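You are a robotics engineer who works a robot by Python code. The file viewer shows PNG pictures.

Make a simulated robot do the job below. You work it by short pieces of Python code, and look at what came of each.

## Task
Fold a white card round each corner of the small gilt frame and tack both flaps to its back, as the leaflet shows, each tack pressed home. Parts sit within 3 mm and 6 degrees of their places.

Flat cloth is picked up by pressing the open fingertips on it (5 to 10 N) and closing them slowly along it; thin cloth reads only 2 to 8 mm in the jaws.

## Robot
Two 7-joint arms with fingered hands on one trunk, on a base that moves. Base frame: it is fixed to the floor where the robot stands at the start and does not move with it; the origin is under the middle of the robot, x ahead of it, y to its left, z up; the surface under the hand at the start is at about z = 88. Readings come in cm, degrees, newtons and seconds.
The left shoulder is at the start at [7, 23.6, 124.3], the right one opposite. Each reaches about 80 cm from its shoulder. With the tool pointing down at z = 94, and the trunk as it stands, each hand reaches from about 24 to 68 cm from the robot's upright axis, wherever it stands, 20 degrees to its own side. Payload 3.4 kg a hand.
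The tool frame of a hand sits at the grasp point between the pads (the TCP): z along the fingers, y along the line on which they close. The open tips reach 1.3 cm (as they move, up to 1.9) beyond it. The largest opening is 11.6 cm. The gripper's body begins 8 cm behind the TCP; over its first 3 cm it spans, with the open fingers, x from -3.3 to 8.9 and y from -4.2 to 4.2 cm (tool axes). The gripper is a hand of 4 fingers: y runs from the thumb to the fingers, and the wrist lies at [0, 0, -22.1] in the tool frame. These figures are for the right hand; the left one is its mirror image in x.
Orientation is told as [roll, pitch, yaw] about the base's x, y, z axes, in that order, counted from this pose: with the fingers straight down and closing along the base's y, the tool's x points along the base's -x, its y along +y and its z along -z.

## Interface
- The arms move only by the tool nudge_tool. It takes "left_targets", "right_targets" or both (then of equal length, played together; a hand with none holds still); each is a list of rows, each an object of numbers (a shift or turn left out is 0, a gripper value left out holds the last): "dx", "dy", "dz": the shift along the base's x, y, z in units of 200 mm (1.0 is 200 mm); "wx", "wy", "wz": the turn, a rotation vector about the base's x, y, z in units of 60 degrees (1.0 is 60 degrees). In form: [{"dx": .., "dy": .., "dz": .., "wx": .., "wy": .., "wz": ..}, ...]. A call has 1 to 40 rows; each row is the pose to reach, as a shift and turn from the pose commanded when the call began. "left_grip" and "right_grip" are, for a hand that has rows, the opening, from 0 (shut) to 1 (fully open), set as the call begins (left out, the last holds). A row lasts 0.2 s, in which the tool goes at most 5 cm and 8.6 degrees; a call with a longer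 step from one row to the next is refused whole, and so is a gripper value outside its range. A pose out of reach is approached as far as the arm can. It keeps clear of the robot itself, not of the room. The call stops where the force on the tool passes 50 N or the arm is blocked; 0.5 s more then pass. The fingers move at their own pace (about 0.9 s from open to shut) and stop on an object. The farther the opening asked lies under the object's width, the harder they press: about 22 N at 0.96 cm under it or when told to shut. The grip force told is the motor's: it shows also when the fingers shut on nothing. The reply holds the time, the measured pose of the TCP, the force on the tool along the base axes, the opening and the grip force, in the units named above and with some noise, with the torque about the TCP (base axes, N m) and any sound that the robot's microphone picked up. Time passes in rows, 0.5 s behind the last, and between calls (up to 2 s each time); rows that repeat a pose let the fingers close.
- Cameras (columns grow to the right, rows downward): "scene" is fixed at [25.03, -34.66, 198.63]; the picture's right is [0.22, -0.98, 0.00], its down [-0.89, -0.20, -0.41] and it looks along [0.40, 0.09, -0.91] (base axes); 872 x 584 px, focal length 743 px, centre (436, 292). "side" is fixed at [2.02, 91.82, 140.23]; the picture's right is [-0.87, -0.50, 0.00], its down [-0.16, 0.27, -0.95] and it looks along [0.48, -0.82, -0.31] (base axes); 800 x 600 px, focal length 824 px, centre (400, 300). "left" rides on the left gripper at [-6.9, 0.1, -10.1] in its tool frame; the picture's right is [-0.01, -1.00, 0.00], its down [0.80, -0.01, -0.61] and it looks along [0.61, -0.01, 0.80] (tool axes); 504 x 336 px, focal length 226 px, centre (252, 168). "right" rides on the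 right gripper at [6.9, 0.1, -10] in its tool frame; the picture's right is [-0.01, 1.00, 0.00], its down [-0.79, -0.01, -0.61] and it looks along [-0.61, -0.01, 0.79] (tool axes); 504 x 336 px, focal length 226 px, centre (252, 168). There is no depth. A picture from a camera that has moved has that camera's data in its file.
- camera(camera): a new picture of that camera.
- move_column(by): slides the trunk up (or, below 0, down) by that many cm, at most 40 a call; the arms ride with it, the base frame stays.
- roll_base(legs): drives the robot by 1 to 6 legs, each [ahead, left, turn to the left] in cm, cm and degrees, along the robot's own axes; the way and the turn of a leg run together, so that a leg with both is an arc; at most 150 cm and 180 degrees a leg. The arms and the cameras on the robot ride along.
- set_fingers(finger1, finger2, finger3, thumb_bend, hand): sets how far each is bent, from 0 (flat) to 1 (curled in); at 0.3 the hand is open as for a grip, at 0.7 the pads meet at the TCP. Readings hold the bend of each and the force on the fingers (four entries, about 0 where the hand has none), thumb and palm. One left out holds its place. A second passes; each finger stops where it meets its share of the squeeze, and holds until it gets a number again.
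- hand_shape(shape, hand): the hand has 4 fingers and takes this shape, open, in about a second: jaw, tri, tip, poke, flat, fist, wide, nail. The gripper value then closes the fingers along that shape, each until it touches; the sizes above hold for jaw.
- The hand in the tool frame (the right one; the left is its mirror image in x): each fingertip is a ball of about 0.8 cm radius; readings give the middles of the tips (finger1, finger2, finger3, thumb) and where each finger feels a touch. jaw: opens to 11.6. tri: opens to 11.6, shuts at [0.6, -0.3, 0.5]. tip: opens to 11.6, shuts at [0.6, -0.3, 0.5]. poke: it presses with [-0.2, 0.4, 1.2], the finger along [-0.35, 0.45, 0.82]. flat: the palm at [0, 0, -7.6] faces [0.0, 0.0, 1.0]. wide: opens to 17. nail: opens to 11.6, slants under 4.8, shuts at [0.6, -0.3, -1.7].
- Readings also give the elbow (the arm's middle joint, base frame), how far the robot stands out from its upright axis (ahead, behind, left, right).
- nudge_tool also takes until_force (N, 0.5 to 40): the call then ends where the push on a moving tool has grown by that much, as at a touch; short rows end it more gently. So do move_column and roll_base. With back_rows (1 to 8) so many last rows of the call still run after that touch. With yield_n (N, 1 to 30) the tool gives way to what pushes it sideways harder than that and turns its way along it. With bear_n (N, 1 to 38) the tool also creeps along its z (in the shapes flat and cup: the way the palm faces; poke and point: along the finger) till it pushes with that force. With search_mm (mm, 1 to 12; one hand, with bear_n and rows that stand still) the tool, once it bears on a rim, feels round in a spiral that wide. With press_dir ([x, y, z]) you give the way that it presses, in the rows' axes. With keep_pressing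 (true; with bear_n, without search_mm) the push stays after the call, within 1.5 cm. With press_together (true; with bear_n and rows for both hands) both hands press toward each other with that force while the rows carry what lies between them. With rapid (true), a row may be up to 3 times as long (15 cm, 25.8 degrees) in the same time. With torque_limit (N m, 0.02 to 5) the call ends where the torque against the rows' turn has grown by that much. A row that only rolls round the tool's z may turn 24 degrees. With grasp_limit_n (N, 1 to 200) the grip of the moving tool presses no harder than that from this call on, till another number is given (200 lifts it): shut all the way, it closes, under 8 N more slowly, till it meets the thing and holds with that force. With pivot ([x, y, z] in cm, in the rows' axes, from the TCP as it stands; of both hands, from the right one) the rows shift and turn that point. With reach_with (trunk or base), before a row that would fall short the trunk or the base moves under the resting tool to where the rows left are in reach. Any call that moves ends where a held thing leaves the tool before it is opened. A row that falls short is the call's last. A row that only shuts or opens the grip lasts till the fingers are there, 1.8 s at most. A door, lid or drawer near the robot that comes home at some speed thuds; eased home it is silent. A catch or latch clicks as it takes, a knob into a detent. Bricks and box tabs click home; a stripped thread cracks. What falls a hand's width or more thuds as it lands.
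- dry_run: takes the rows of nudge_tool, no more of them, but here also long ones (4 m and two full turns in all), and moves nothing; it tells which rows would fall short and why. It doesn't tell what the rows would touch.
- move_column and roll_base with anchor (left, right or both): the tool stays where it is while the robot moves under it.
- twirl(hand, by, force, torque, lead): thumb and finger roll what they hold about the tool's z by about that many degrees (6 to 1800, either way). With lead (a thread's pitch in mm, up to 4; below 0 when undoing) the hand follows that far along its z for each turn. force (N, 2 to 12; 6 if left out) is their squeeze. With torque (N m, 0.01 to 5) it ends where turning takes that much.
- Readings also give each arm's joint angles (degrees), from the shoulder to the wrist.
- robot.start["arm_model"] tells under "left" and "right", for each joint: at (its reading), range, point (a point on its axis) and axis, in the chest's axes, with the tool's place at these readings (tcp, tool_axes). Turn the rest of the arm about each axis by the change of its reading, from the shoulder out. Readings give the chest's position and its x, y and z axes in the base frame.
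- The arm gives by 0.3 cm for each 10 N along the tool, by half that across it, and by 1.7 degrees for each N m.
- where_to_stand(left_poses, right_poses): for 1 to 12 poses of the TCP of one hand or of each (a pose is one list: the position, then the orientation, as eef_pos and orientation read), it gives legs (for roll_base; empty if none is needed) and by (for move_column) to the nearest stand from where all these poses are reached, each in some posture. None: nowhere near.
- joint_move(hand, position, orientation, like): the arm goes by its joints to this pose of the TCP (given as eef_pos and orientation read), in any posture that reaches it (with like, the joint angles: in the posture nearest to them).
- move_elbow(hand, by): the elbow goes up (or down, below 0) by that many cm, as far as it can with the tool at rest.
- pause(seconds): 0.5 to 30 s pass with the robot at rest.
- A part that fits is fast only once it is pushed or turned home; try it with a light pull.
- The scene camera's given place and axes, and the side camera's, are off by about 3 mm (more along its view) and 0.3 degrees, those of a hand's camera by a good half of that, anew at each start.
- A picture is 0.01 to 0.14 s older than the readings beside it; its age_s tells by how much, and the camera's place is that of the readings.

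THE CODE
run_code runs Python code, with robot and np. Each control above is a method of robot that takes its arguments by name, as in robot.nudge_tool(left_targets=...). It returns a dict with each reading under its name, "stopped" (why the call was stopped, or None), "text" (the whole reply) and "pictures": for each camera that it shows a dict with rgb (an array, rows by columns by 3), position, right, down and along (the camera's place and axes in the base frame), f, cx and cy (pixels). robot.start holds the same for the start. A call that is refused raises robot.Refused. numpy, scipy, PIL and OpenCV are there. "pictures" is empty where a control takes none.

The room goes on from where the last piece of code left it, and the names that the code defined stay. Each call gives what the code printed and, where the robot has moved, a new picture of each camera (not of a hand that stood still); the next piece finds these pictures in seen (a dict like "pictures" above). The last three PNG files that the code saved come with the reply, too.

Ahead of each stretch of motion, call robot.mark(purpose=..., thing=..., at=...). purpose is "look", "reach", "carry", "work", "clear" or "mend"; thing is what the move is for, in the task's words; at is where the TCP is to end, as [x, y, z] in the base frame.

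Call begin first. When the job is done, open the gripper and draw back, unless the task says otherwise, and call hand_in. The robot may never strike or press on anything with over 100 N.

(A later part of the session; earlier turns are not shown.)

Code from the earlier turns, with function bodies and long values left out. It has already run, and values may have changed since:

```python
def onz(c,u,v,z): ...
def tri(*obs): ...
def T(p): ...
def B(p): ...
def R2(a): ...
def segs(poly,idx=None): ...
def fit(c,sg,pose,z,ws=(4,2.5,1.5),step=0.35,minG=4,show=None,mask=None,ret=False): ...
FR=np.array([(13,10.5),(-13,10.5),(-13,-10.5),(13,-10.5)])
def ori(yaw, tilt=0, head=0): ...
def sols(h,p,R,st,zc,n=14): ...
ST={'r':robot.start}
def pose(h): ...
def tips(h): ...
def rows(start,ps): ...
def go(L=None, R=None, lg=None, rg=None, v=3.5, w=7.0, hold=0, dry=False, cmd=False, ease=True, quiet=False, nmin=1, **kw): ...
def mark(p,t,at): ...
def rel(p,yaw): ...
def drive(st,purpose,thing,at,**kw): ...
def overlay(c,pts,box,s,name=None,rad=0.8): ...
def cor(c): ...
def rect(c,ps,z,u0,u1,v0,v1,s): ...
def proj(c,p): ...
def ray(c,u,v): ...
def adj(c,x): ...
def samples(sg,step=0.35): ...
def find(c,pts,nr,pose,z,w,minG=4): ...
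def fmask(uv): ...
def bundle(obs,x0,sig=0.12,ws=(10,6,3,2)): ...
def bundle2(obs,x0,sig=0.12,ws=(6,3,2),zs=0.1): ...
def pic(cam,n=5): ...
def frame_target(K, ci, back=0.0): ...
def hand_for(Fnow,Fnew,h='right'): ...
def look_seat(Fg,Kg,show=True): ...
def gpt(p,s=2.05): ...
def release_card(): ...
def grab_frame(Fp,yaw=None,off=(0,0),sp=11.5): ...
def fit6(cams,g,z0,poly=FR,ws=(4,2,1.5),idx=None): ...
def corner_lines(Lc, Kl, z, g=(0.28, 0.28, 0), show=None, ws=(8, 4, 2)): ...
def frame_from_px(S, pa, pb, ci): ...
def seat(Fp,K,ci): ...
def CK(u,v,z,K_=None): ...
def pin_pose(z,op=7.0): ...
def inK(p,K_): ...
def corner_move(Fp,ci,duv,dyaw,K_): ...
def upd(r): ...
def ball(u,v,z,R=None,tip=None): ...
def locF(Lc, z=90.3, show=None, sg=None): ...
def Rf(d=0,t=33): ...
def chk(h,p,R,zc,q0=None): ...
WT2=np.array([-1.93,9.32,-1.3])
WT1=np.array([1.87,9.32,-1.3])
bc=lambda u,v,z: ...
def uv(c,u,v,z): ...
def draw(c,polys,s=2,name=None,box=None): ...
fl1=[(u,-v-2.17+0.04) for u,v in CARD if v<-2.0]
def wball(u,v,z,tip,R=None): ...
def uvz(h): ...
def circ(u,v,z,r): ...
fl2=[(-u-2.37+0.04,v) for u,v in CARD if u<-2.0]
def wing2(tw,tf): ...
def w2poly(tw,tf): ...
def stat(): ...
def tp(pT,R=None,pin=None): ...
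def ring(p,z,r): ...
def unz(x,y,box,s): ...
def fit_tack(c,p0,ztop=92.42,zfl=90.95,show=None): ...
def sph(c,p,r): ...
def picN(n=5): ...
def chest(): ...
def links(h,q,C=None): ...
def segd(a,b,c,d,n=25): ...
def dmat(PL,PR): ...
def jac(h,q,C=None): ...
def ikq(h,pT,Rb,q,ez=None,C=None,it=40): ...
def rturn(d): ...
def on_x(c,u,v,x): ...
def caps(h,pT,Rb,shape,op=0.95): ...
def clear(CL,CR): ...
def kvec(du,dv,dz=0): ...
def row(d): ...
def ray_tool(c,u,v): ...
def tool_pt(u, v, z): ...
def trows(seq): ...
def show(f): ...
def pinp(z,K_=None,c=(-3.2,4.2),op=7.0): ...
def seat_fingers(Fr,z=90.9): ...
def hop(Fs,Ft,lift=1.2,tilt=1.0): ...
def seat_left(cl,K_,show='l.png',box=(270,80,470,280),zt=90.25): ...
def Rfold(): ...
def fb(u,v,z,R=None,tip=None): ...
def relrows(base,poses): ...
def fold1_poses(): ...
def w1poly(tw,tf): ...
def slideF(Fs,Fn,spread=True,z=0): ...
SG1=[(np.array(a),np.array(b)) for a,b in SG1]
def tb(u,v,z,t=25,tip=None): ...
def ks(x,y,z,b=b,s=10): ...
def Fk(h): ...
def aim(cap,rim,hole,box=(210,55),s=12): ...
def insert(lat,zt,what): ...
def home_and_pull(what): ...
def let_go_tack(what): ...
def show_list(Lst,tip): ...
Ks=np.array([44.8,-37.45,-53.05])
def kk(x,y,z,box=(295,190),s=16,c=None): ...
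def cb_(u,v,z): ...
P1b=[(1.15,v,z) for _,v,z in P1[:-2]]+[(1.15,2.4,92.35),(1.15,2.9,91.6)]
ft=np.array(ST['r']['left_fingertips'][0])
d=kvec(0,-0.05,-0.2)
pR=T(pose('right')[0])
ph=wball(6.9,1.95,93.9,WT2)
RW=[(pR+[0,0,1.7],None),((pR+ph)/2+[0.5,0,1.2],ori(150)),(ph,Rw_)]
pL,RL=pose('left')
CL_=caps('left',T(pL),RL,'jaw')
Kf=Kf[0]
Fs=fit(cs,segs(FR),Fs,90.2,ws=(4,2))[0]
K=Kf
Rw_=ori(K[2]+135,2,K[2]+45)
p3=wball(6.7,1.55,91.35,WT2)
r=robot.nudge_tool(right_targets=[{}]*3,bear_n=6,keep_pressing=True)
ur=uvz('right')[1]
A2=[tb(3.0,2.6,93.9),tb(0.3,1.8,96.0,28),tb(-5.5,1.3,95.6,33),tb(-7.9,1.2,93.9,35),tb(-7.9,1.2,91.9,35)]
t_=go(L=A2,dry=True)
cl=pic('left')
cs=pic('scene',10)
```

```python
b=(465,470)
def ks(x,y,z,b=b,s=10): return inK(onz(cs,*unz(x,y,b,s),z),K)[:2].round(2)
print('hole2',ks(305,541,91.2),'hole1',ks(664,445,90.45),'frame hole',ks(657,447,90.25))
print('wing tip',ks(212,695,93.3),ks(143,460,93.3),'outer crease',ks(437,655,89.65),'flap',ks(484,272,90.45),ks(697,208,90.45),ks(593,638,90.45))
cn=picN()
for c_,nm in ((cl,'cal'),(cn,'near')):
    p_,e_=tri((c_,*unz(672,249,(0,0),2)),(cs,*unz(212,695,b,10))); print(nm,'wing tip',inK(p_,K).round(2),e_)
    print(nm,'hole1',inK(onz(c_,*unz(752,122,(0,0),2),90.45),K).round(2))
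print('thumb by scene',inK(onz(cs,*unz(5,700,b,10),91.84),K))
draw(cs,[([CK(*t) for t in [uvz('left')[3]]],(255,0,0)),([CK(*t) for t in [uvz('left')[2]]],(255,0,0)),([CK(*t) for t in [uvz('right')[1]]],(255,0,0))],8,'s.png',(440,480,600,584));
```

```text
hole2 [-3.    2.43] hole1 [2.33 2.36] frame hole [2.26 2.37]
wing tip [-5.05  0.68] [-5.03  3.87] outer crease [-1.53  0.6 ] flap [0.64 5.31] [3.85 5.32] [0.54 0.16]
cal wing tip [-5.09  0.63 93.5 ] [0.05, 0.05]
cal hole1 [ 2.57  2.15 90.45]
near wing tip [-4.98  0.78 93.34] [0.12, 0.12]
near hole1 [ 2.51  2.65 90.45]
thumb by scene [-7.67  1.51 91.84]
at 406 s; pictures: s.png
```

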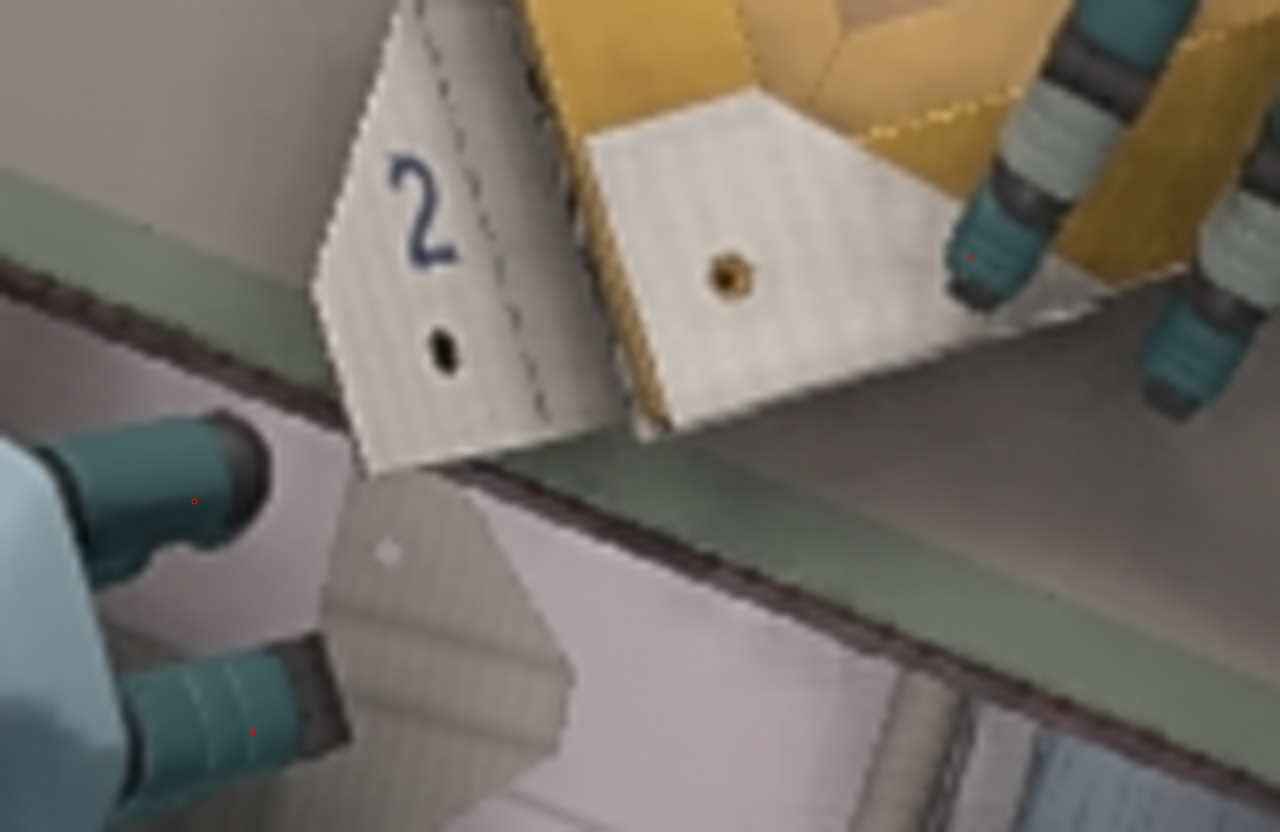

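```python
vv=1.35
P2=[tb(-7.0,vv,91.7,35),tb(-6.2,vv,92.3,35),tb(-5.2,vv,93.2,35),tb(-4.05,vv,93.95,33),tb(-2.85,vv,94.3,30),tb(-1.6,vv,94.35,27),tb(0.3,vv,94.2),tb(1.5,vv,94.0),tb(2.7,vv,93.65),tb(3.55,vv,93.2),tb(4.0,vv,92.8),tb(4.1,vv,92.4)]
pR,RR=pose('right'); CR_=caps('right',T(pR),RR,'wide'); print([clear(caps('left',*w_,'jaw'),CR_)[0] for w_ in P2[-5:]])
t_=go(L=P2,v=1,dry=True); print(t_)
if t_.startswith('every'):
    mark('work','wing 2 of the third card',P2[-1][0])
    go(L=P2,v=1.0,until_force=5,quiet=True); stat(); print(uvz('left'),uvz('right'))
cl=pic('left')
draw(cl,[([CK(u,v,90.45) for u,v in fl1],(255,0,0)),([CK(u,v,90.6) for u,v in fl2],(0,255,0))],2,'l.png');
draw(cl,[],12,'l2.png',(185,55,265,125));
```

```text
[np.float64(4.2), np.float64(3.0), np.float64(2.0), np.float64(1.4), np.float64(1.1)]
every row is in reach
left fingertips at the last pose, as now bent (base frame): [[40.8, -45.0, 91.6], [37.5, -47.0, 91.5], [38.4, -48.5, 92.5], [41.7, -46.7, 92.4]]
stopped: None | FL [-0.4, 1.5, 1.5] FR [-0.5, -0.9, 8.1] | w 0.46 16.6 | clock 412.3
right_still pressing with: 6
[[ 2.15  1.5  91.64]
 [ 2.25 -2.34 91.56]
 [ 3.94 -2.34 92.57]
 [ 4.02  1.46 92.57]] [[ 9.15 -1.28 91.05]
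 [ 6.46  1.5  91.  ]
 [19.83 14.65 91.45]
 [22.37 11.78 91.22]]
at 412 s; pictures: scene, left, side, l.png, l2.png
```

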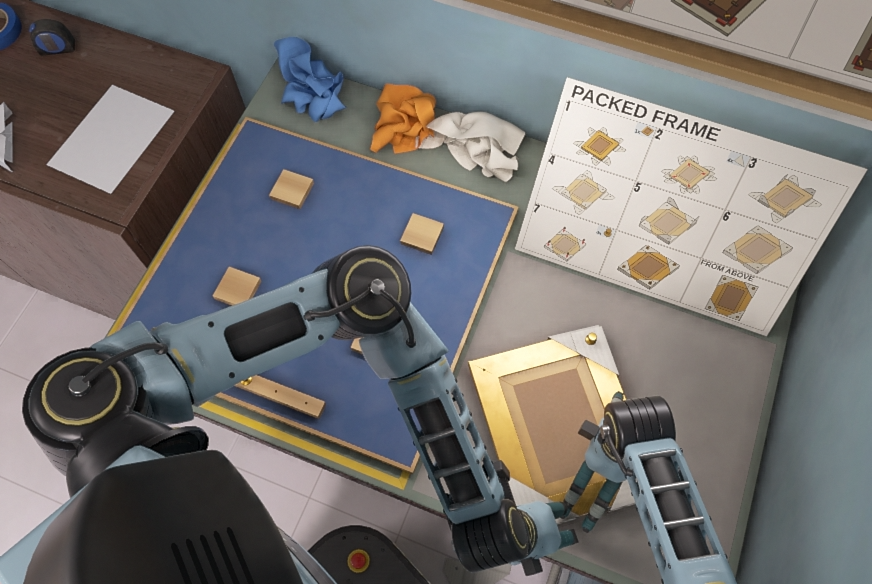

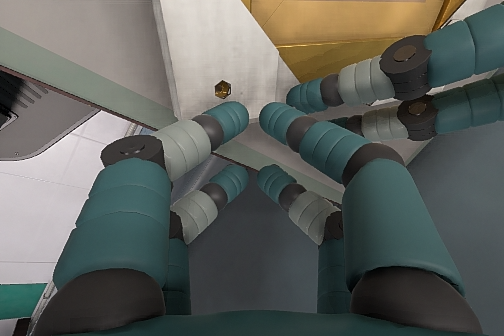

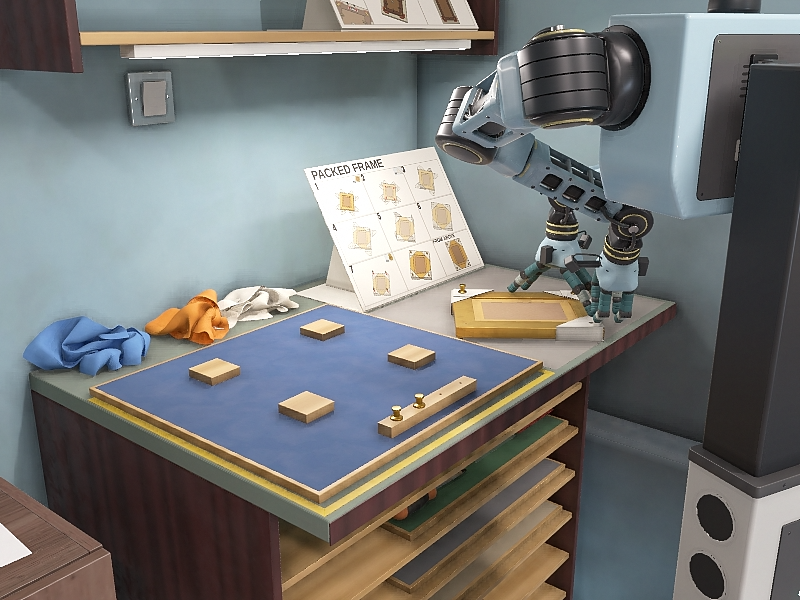

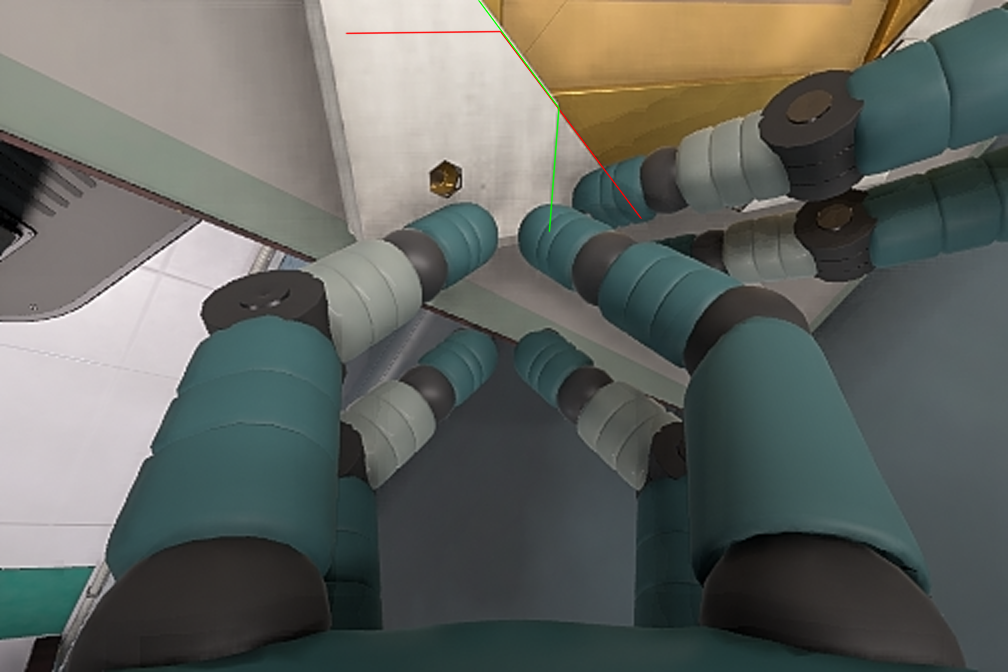

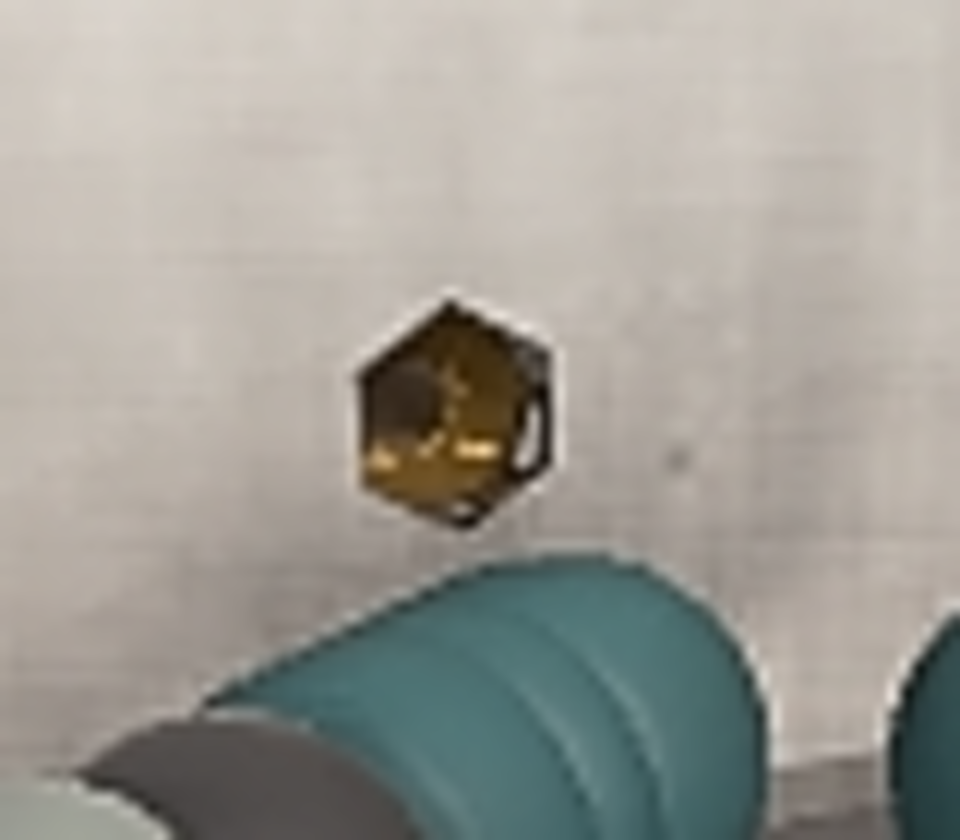

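```python
for z in (90.2,90.3): print('frame hole',z,inK(onz(cl,*unz(405,400,(185,55),12),z),K).round(2))
for z in (90.6,90.7): print('flap hole',z,inK(onz(cl,*unz(455,415,(185,55),12),z),K).round(2))
mark('work','flap 2 of the third card',T(pose('left')[0]))
r=robot.nudge_tool(left_targets=[{}]*2,bear_n=5,press_dir=[0,0,-1],keep_pressing=True); upd(r); stat()
Rp=ori(K[2]+92,2.5,K[2]+2); Rm=ori(K[2]+112,3,K[2]+22)
RW=[(wball(6.7,1.5,92.1,WT2),Rw_),(wball(8.2,3.4,92.7,WT1,Rm),Rm),(wball(6.6,5.6,92.6,WT1,ori(K[2]+96,3,K[2]+6)),ori(K[2]+96,3,K[2]+6)),(wball(4.3,6.2,92.4,WT1,Rp),Rp),(wball(2.2,6.3,92.1,WT1,Rp),Rp),(wball(2.0,6.3,91.55,WT1,Rp),Rp)]
pL,RL=pose('left'); CL_=caps('left',T(pL),RL,'jaw'); q=np.array(ST['r']['right_joint angles']); PL,_=links('left',ST['r']['left_joint angles'])
ok=True
for p,R_ in RW:
    q,P_,e=ikq('right',p,R_,q); c_=clear(CL_,caps('right',p,R_,'wide')); print(p.round(1),P_[3].round(1),dmat(PL,P_).min().round(1),c_); ok&=c_[0]>0.6
t_=go(R=RW,v=1.6,dry=True); print(t_)
if ok and t_.startswith('every'):
    mark('work','flap 2 of the third card',RW[-1][0])
    go(R=RW,v=1.6,quiet=True); stat(); print(uvz('right'))
    if ST['r']['stopped'] is None:
        r=robot.nudge_tool(right_targets=[row(kvec(x,0)) for x in (0.06,0.12,0.16,0.16)],bear_n=6.5,keep_pressing=True); upd(r); stat(); print(uvz('right'),r.get('right_touch'))
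print(Fk('right'),Fk('left'))
cl=pic('left'); draw(cl,[],12,'l.png',(185,55,265,125));
```

```text
frame hole 90.2 [ 2.06  2.21 90.2 ]
frame hole 90.3 [ 2.03  2.25 90.3 ]
flap hole 90.6 [ 2.14  2.26 90.6 ]
flap hole 90.7 [ 2.11  2.29 90.7 ]
stopped: None | FL [-0.7, 2.1, 2.9] FR [0.1, -1.4, 5.6] | w 0.46 16.61 | clock 413.1
left_still pressing with: 5
right_still pressing with: 6
[ 59.  -45.   91.1] [ 32.1 -56.9 123.3] 16.9 (np.float64(0.9), 'f', 'f')
[ 61.4 -45.   91.9] [ 33.4 -55.4 123.2] 19.0 (np.float64(2.5), 'f', 'f')
[ 60.9 -44.8  91.8] [ 33.3 -55.3 122.8] 18.5 (np.float64(3.0), 'f', 'f')
[ 59.6 -43.1  91.5] [ 32.9 -55.4 122.4] 16.7 (np.float64(2.7), 'f', 'f')
[ 58.4 -41.4  91.2] [ 32.6 -55.4 122. ] 15.0 (np.float64(2.4), 'f', 'f')
[ 58.3 -41.2  90.7] [ 32.6 -55.3 121.8] 14.8 (np.float64(2.5), 'f', 'f')
every row is in reach
right fingertips at the last pose, as now bent (base frame): [[44.8, -42.5, 91.1], [48.1, -40.4, 91.2], [57.7, -56.6, 92.2], [54.3, -58.3, 92.0]]
stopped: None | FL [-0.6, 0.9, 5.5] FR [1.2, -1.6, 3.3] | w 0.43 16.62 | clock 415.9
left_still pressing with: 5
[[ 2.07  6.16 91.39]
 [ 1.83  9.96 91.44]
 [20.67 10.76 92.36]
 [20.62  6.93 92.14]]
stopped: None | FL [0.1, -1.6, 5.2] FR [0.4, 0.1, 5.1] | w 0.54 16.63 | clock 417.4
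left_still pressing with: 5
right_still pressing with: 6.5
[[ 1.9   6.14 91.25]
 [ 1.79  9.93 91.16]
 [20.63 10.73 91.94]
 [20.58  6.9  91.73]] [[1.98, 9.63, -0.89], None, None, None]
[0.1 0.4 5.1] [ 1.5 -0.7  5.2]
at 417 s; pictures: scene, right, side, l.png
```

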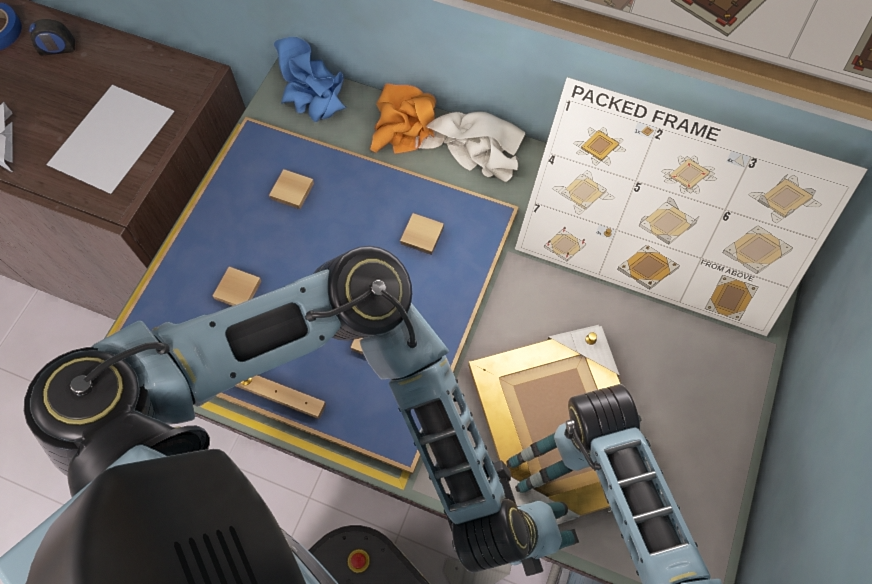

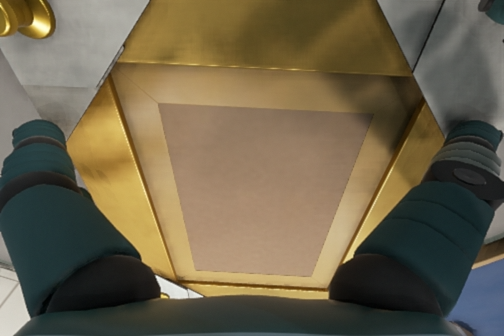

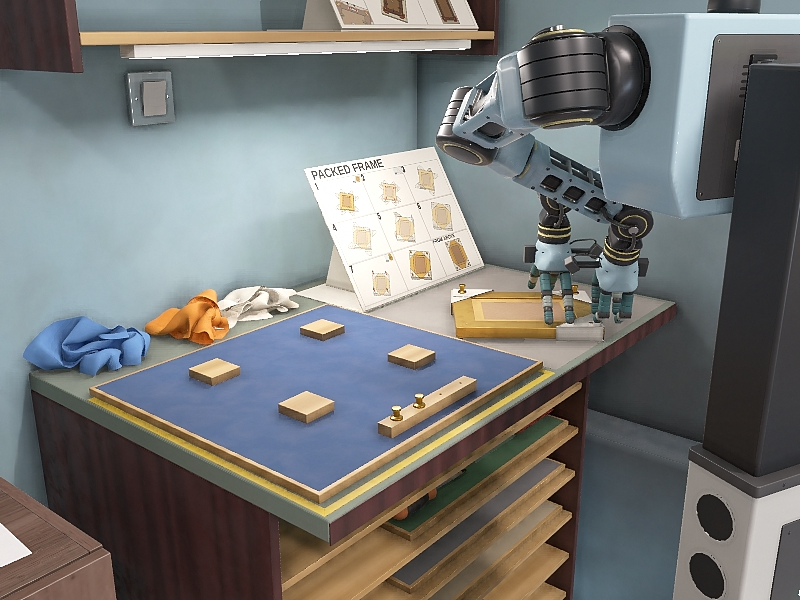

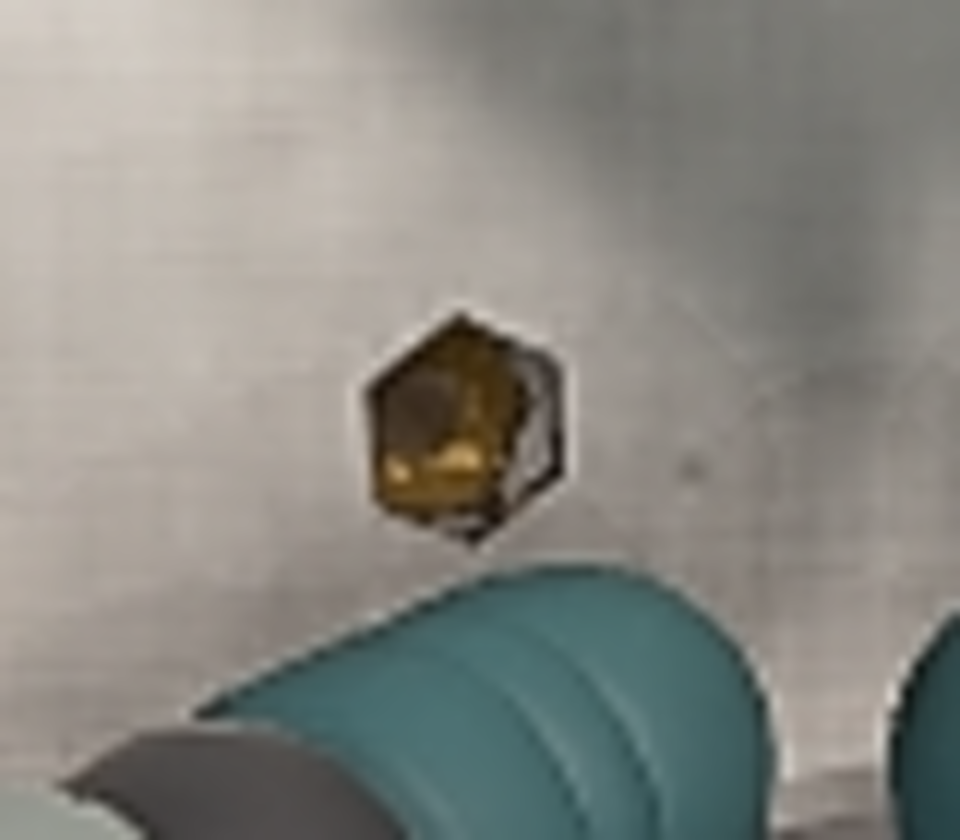

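```python
Rt=ori(70); TK=np.array([50.87,8.89])
LW=[tb(3.5,1.0,94.0),(np.array([42.5,-36,97.0]),ori(46,17,K[2])),(np.array([45.0,-22,97.5]),ori(60,6,K[2])),(tp([50.3,3,95.2]),Rt),(tp([*TK,94.0]),Rt)]
t_=go(L=LW+[(tp([*TK,91.7]),Rt)],dry=True); print(t_)
if t_.startswith('every'):
    mark('reach','third tack',tp([*TK,91.7]))
    go(L=LW,lg=2.2,hold=1,quiet=True); stat(); print(T(pose('left')[0])-LW[-1][0],uvz('right')[0])
cn=picN(); print(fit_tack(cn,TK,show='l.png'))
cs=pic('scene',10); draw(cs,[],12,'s.png',(500,480,580,550));
```

```text
left hand would fall short: row 13, 14, 15, 16 (row 13: joint 4 at its end (1 is at the shoulder); short by 3.4 cm and 2.0 degrees; another posture of the arm reaches the last pose; with reach_with the robot looks for a place from which the rows are in reach)
left fingertips at the last pose, as now bent (base frame): [[50.8, 1.6, 91.6], [49.0, -1.8, 91.5], [50.8, -2.7, 91.6], [52.6, 0.6, 91.6]]
[array([51.17,  9.19,  0.66]), array([51.17,  9.19,  0.92])]
at 417 s; pictures: scene, side, l.png, s.png
```

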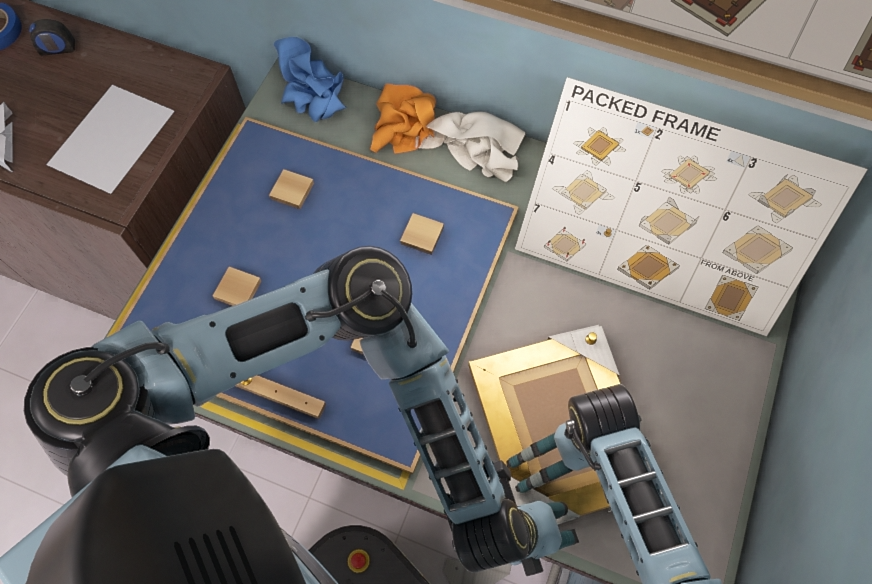

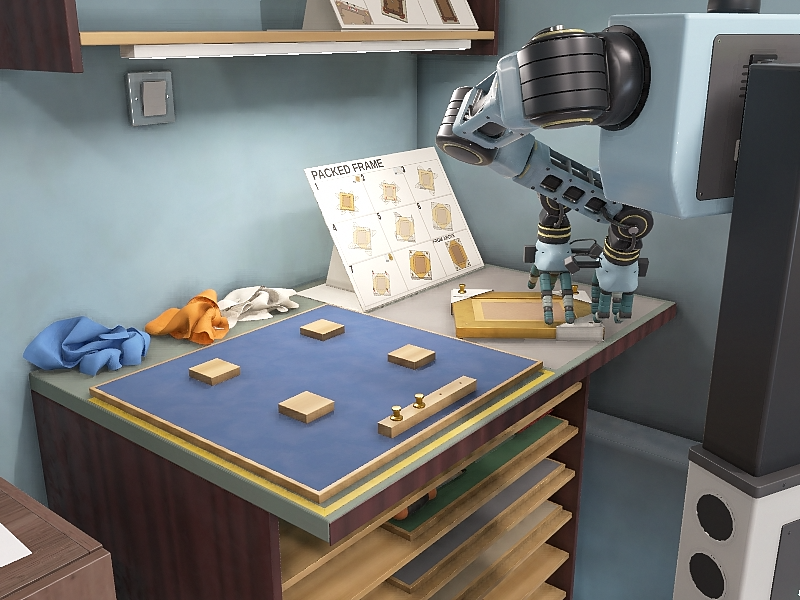

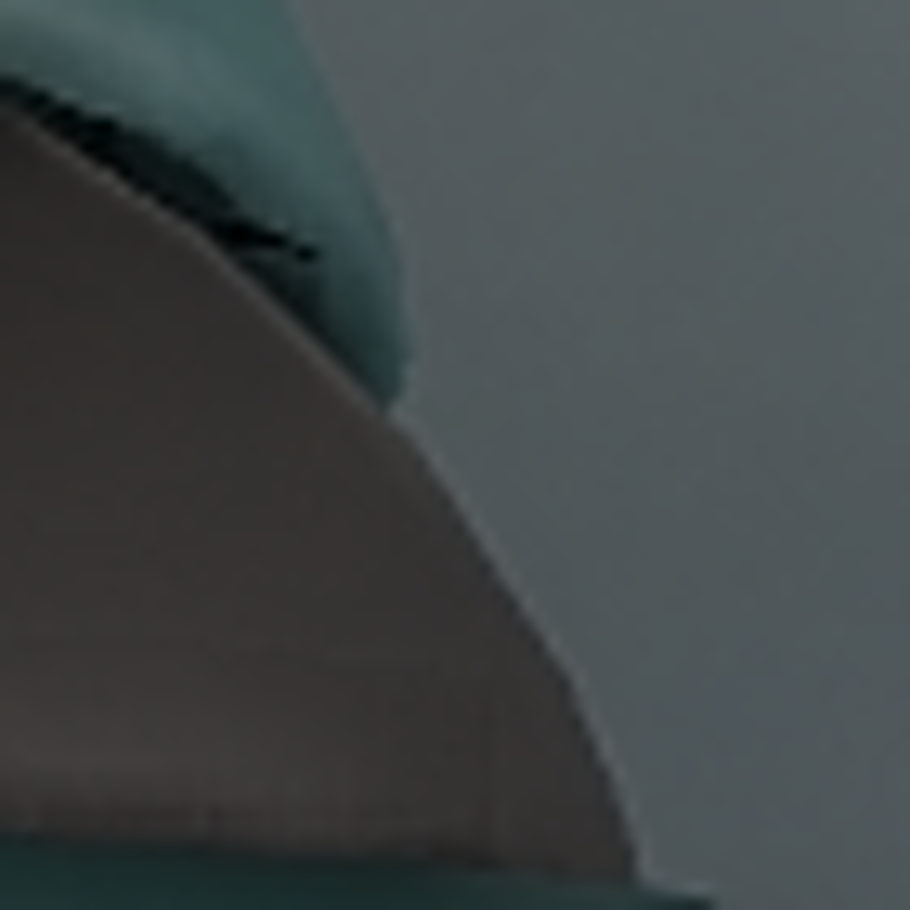

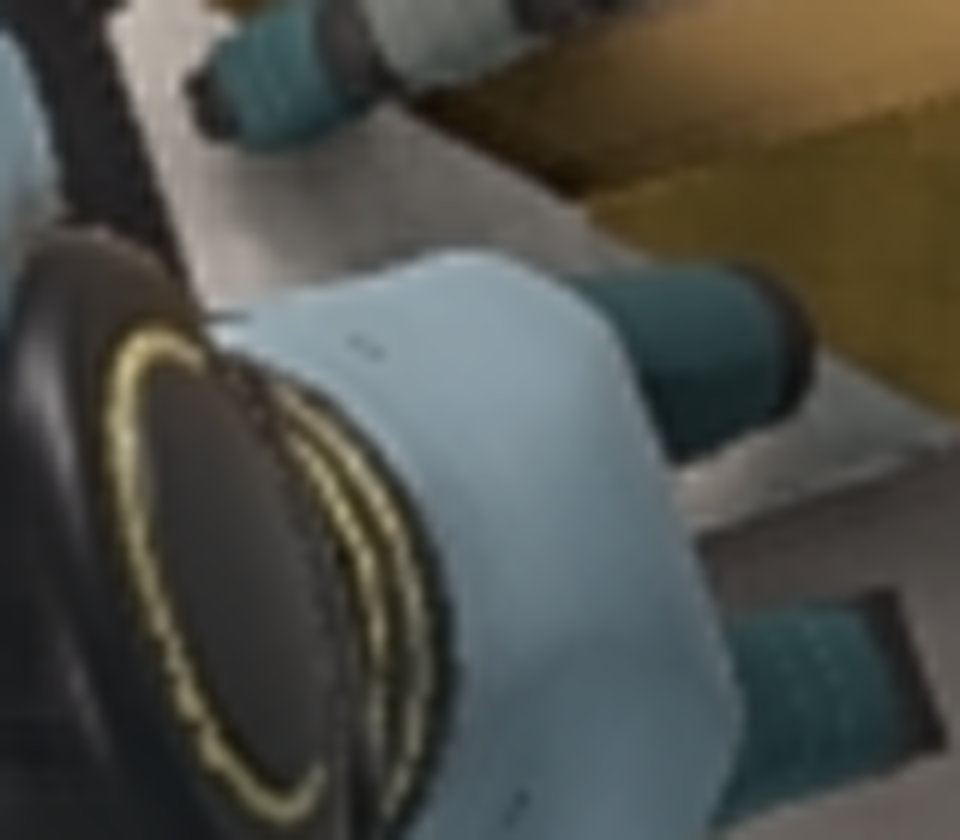

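```python
print(ST['r']['chest position'],ST['r']['left_joint angles'],np.array(robot.start['arm_model']['left']['range']).round().tolist())
q=np.array(ST['r']['left_joint angles'])
for p,R_ in LW+[(tp([*TK,91.7]),Rt)]:
    q,P_,e=ikq('left',p,R_,q); print(p.round(1),q.round(),P_[1].round(1),P_[3].round(1),round(e,2))
for mid in ([52,-10,95],[54,-6,95],[55,-2,95]):
    LW2=[tb(3.5,1.0,94.0),(np.array([42.5,-36,96.5]),ori(46,17,K[2])),(np.array([47.0,-22,96.5]),ori(60,6,K[2])),(tp(mid),Rt),(tp([52.2,6,94.2]),Rt),(tp([*TK,93.8]),Rt)]
    print(mid,go(L=LW2+[(tp([*TK,91.7]),Rt)],dry=True).split('\n')[0])
```

```text
[15.92, -17.73, 134.88] [76.0, -3.5, -120.0, 96.0, -137.3, 62.0, 93.0] [[-66.0, 170.0], [-23.0, 147.0], [-147.0, 147.0], [2.0, 144.0], [-164.0, 164.0], [-115.0, 115.0], [-172.0, 172.0]]
[ 45.4 -39.8  94. ] [  78.   -3. -119.   99. -136.   64.   93.] [ 34.4   3.7 134.9] [ 56.5 -10.9 127.7] 0.0
[ 42.5 -36.   97. ] [  79.    1. -113.  108. -127.   71.   99.] [ 34.4   3.7 134.9] [ 57.7  -9.5 128.5] 0.0
[ 45.  -22.   97.5] [  82.   27. -117.  130. -122.   72.  105.] [ 34.4   3.7 134.9] [ 61.4   2.3 129.9] 0.0
[49.7  1.2 95.7] [  94.   90. -143.  143. -133.   64.   70.] [ 34.4   3.7 134.9] [ 47.5  27.8 132.7] 1.51
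[50.2  7.1 94.5] [  92.  109. -141.  142. -133.   62.   49.] [ 34.4   3.7 134.9] [ 39.1  30.7 132.4] 0.0
[50.2  7.1 92.2] [  92.  103. -146.  138. -136.   58.   54.] [ 34.4   3.7 134.9] [ 41.5  30.1 132.3] 0.02
[52, -10, 95] every row is in reach
[54, -6, 95] every row is in reach
[55, -2, 95] every row is in reach
at 417 s; pictures: scene, side
```

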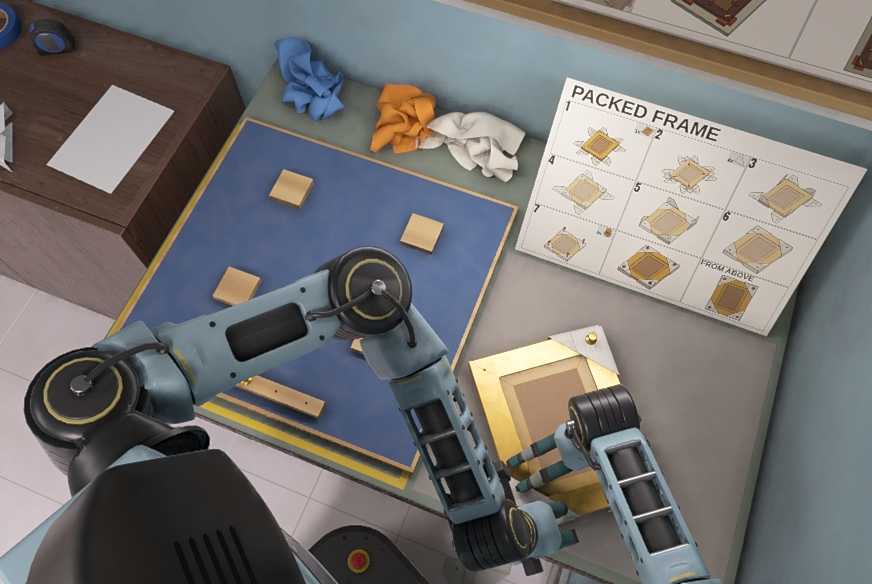

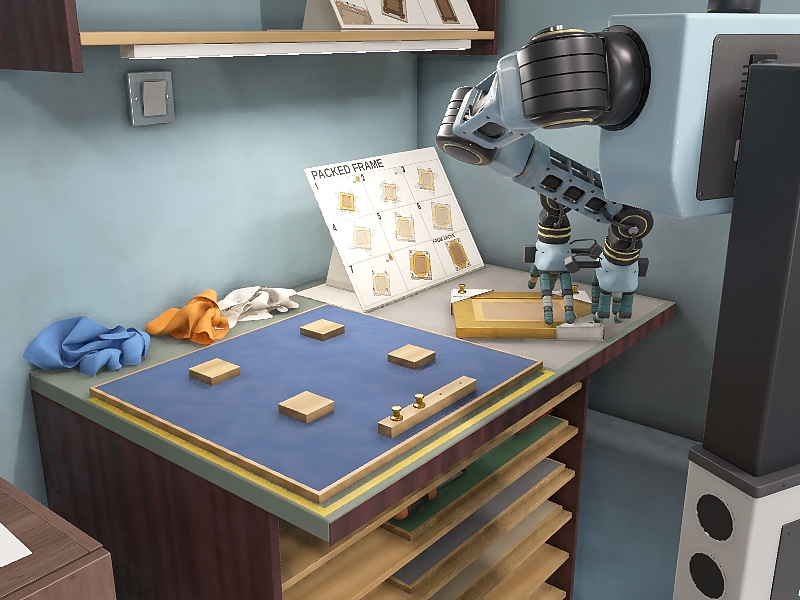

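```python
LW=[tb(3.5,1.0,94.0),(np.array([42.5,-36,96.5]),ori(46,17,K[2])),(np.array([47.0,-22,96.5]),ori(60,6,K[2])),(tp([53.5,-6,95]),Rt),(tp([52.2,6,94.2]),Rt),(tp([*TK,93.8]),Rt)]
t_=go(L=LW+[(tp([*TK,91.7]),Rt)],v=3.0,dry=True); print(t_)
if t_.startswith('every'):
    mark('reach','third tack',tp([*TK,91.7]))
    go(L=LW,lg=2.2,v=3.0,hold=1,quiet=True); stat(); print(T(pose('left')[0])-LW[-1][0],uvz('right')[0],ST['r']['left_joint angles'])
cn=picN(); print(fit_tack(cn,TK,show='l.png'))
cs=pic('scene',10); draw(cs,[],12,'s.png',(500,480,580,550));
```

```text
every row is in reach
left fingertips at the last pose, as now bent (base frame): [[50.8, 1.6, 91.6], [49.0, -1.8, 91.5], [50.8, -2.7, 91.6], [52.6, 0.6, 91.6]]
stopped: None | FL [0.7, 0.3, -1.2] FR [-0.5, -1.2, 5.2] | w 2.29 16.63 | clock 423.0
right_still pressing with: 6.5
[-0.   -0.01 -0.24] [ 1.83  6.45 91.19] [72.8, 103.3, -125.2, 141.6, -133.1, 57.2, 54.7]
[array([50.89,  8.94,  0.7 ]), array([50.85,  8.87,  0.86])]
at 423 s; pictures: scene, left, side, l.png, s.png
```

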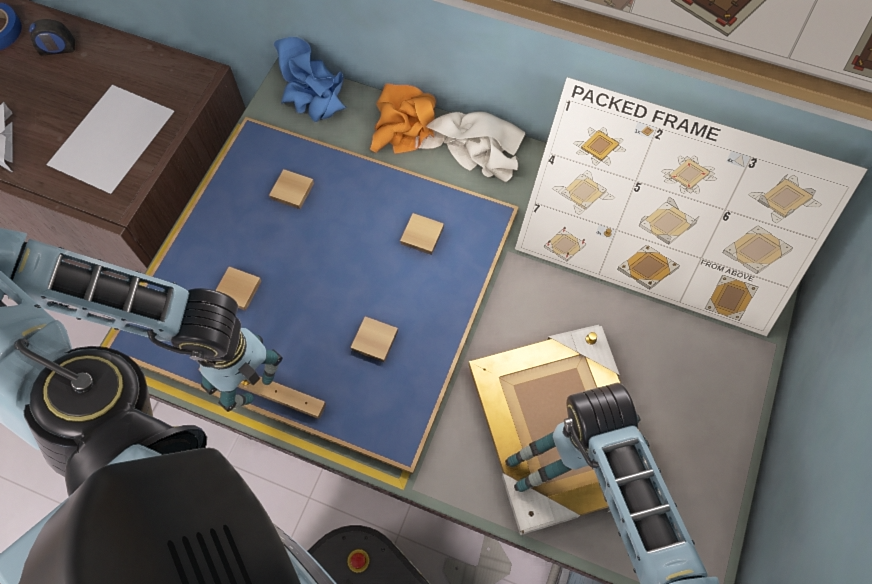

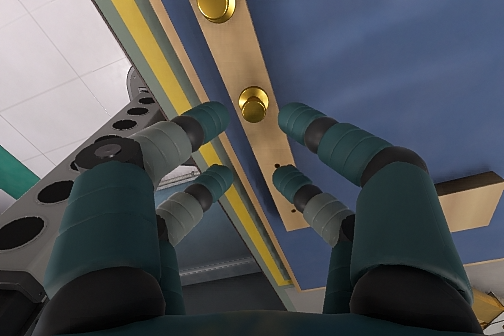

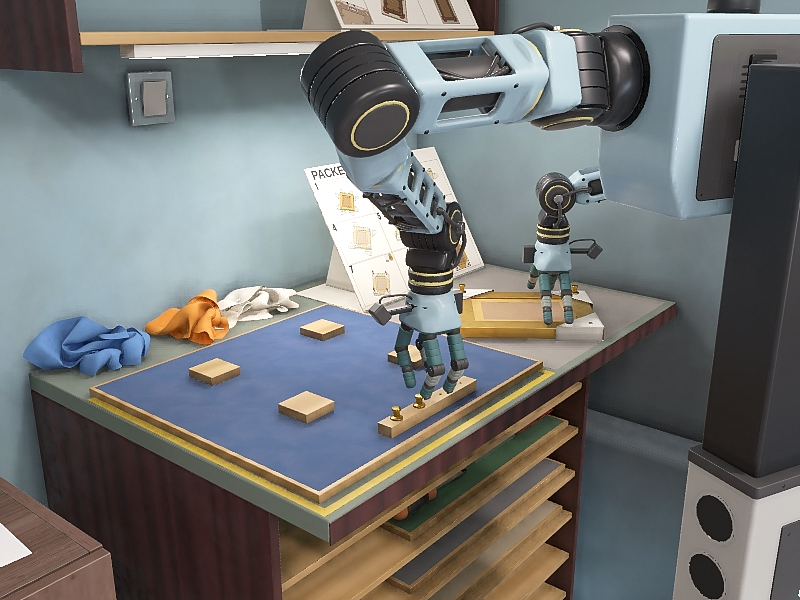

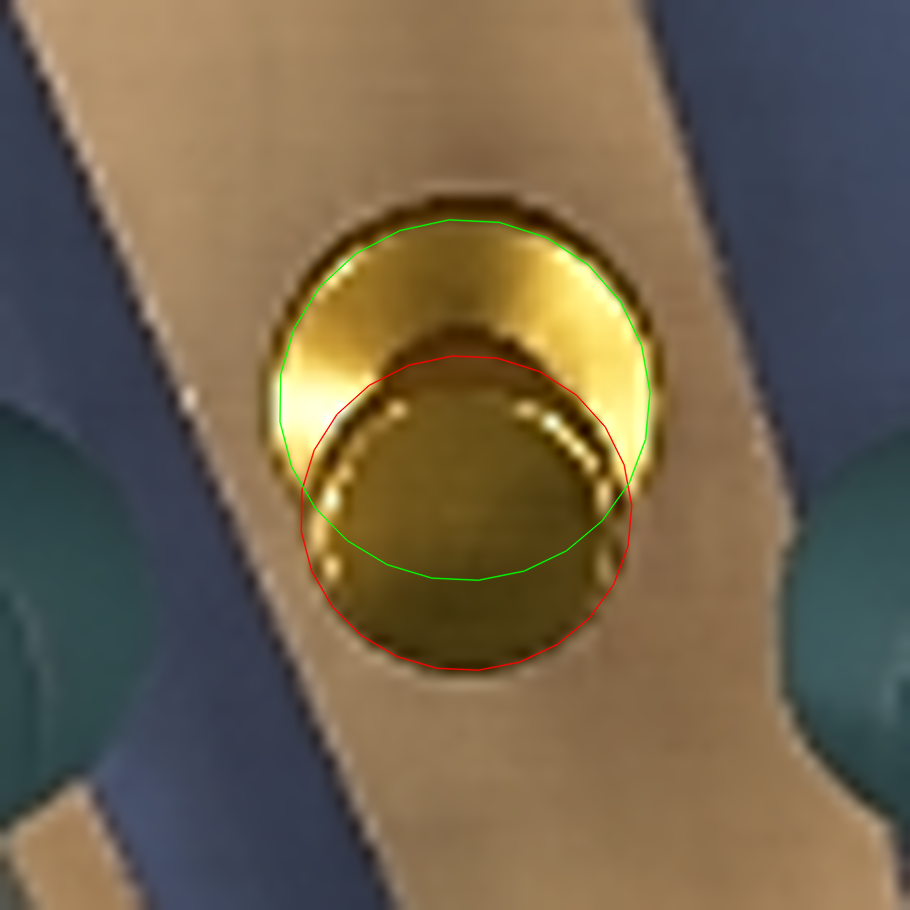

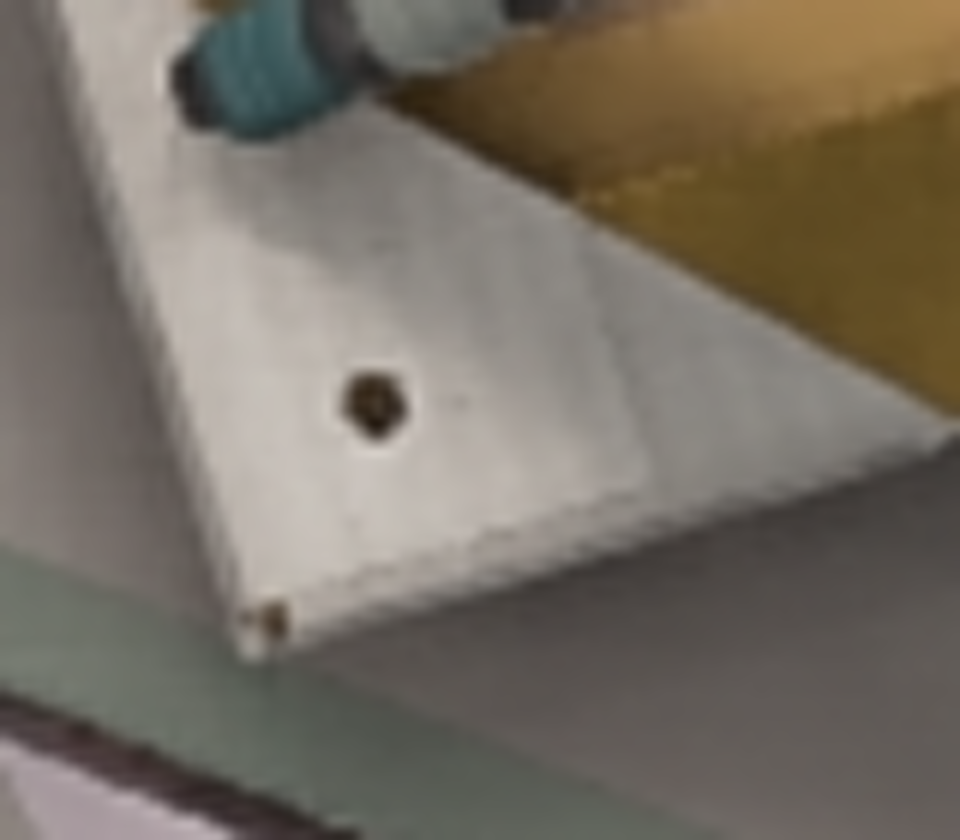

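```python
TK=np.array([50.87,8.9])
go(L=[(tp([*TK,92.7]),Rt),(tp([*TK,91.78]),Rt)],v=1.0,quiet=True); stat()
cn=picN(3); tt=tips('left'); f_=fit_tack(cn,TK); print(f_,(tt[0]+tt[3])/2)
off=(f_[0][:2]+f_[1][:2])/2-((tt[0]+tt[3])/2)[:2]; print('offset',off, R2(-70)@off)
pR,RR=pose('right'); CR_=caps('right',T(pR),RR,'wide'); PR,_=links('right',ST['r']['right_joint angles'])
cs=pic('scene',10); print('hole',ks(373,405,90.65,(500,480),12))
draw(cn,[],9,'l.png',(195,75,315,165));
```

```text
stopped: None | FL [-0.1, 0.6, -0.7] FR [-0.4, 0.7, 7.3] | w 2.29 16.63 | clock 424.4
right_still pressing with: 6.5
[array([50.95,  9.21,  0.64]), array([50.77,  8.93,  0.87])] [50.91  9.   91.81]
offset [-0.05  0.07] [0.05 0.07]
hole [2.29 2.45]
at 424 s; pictures: scene, left, side, l.png
```

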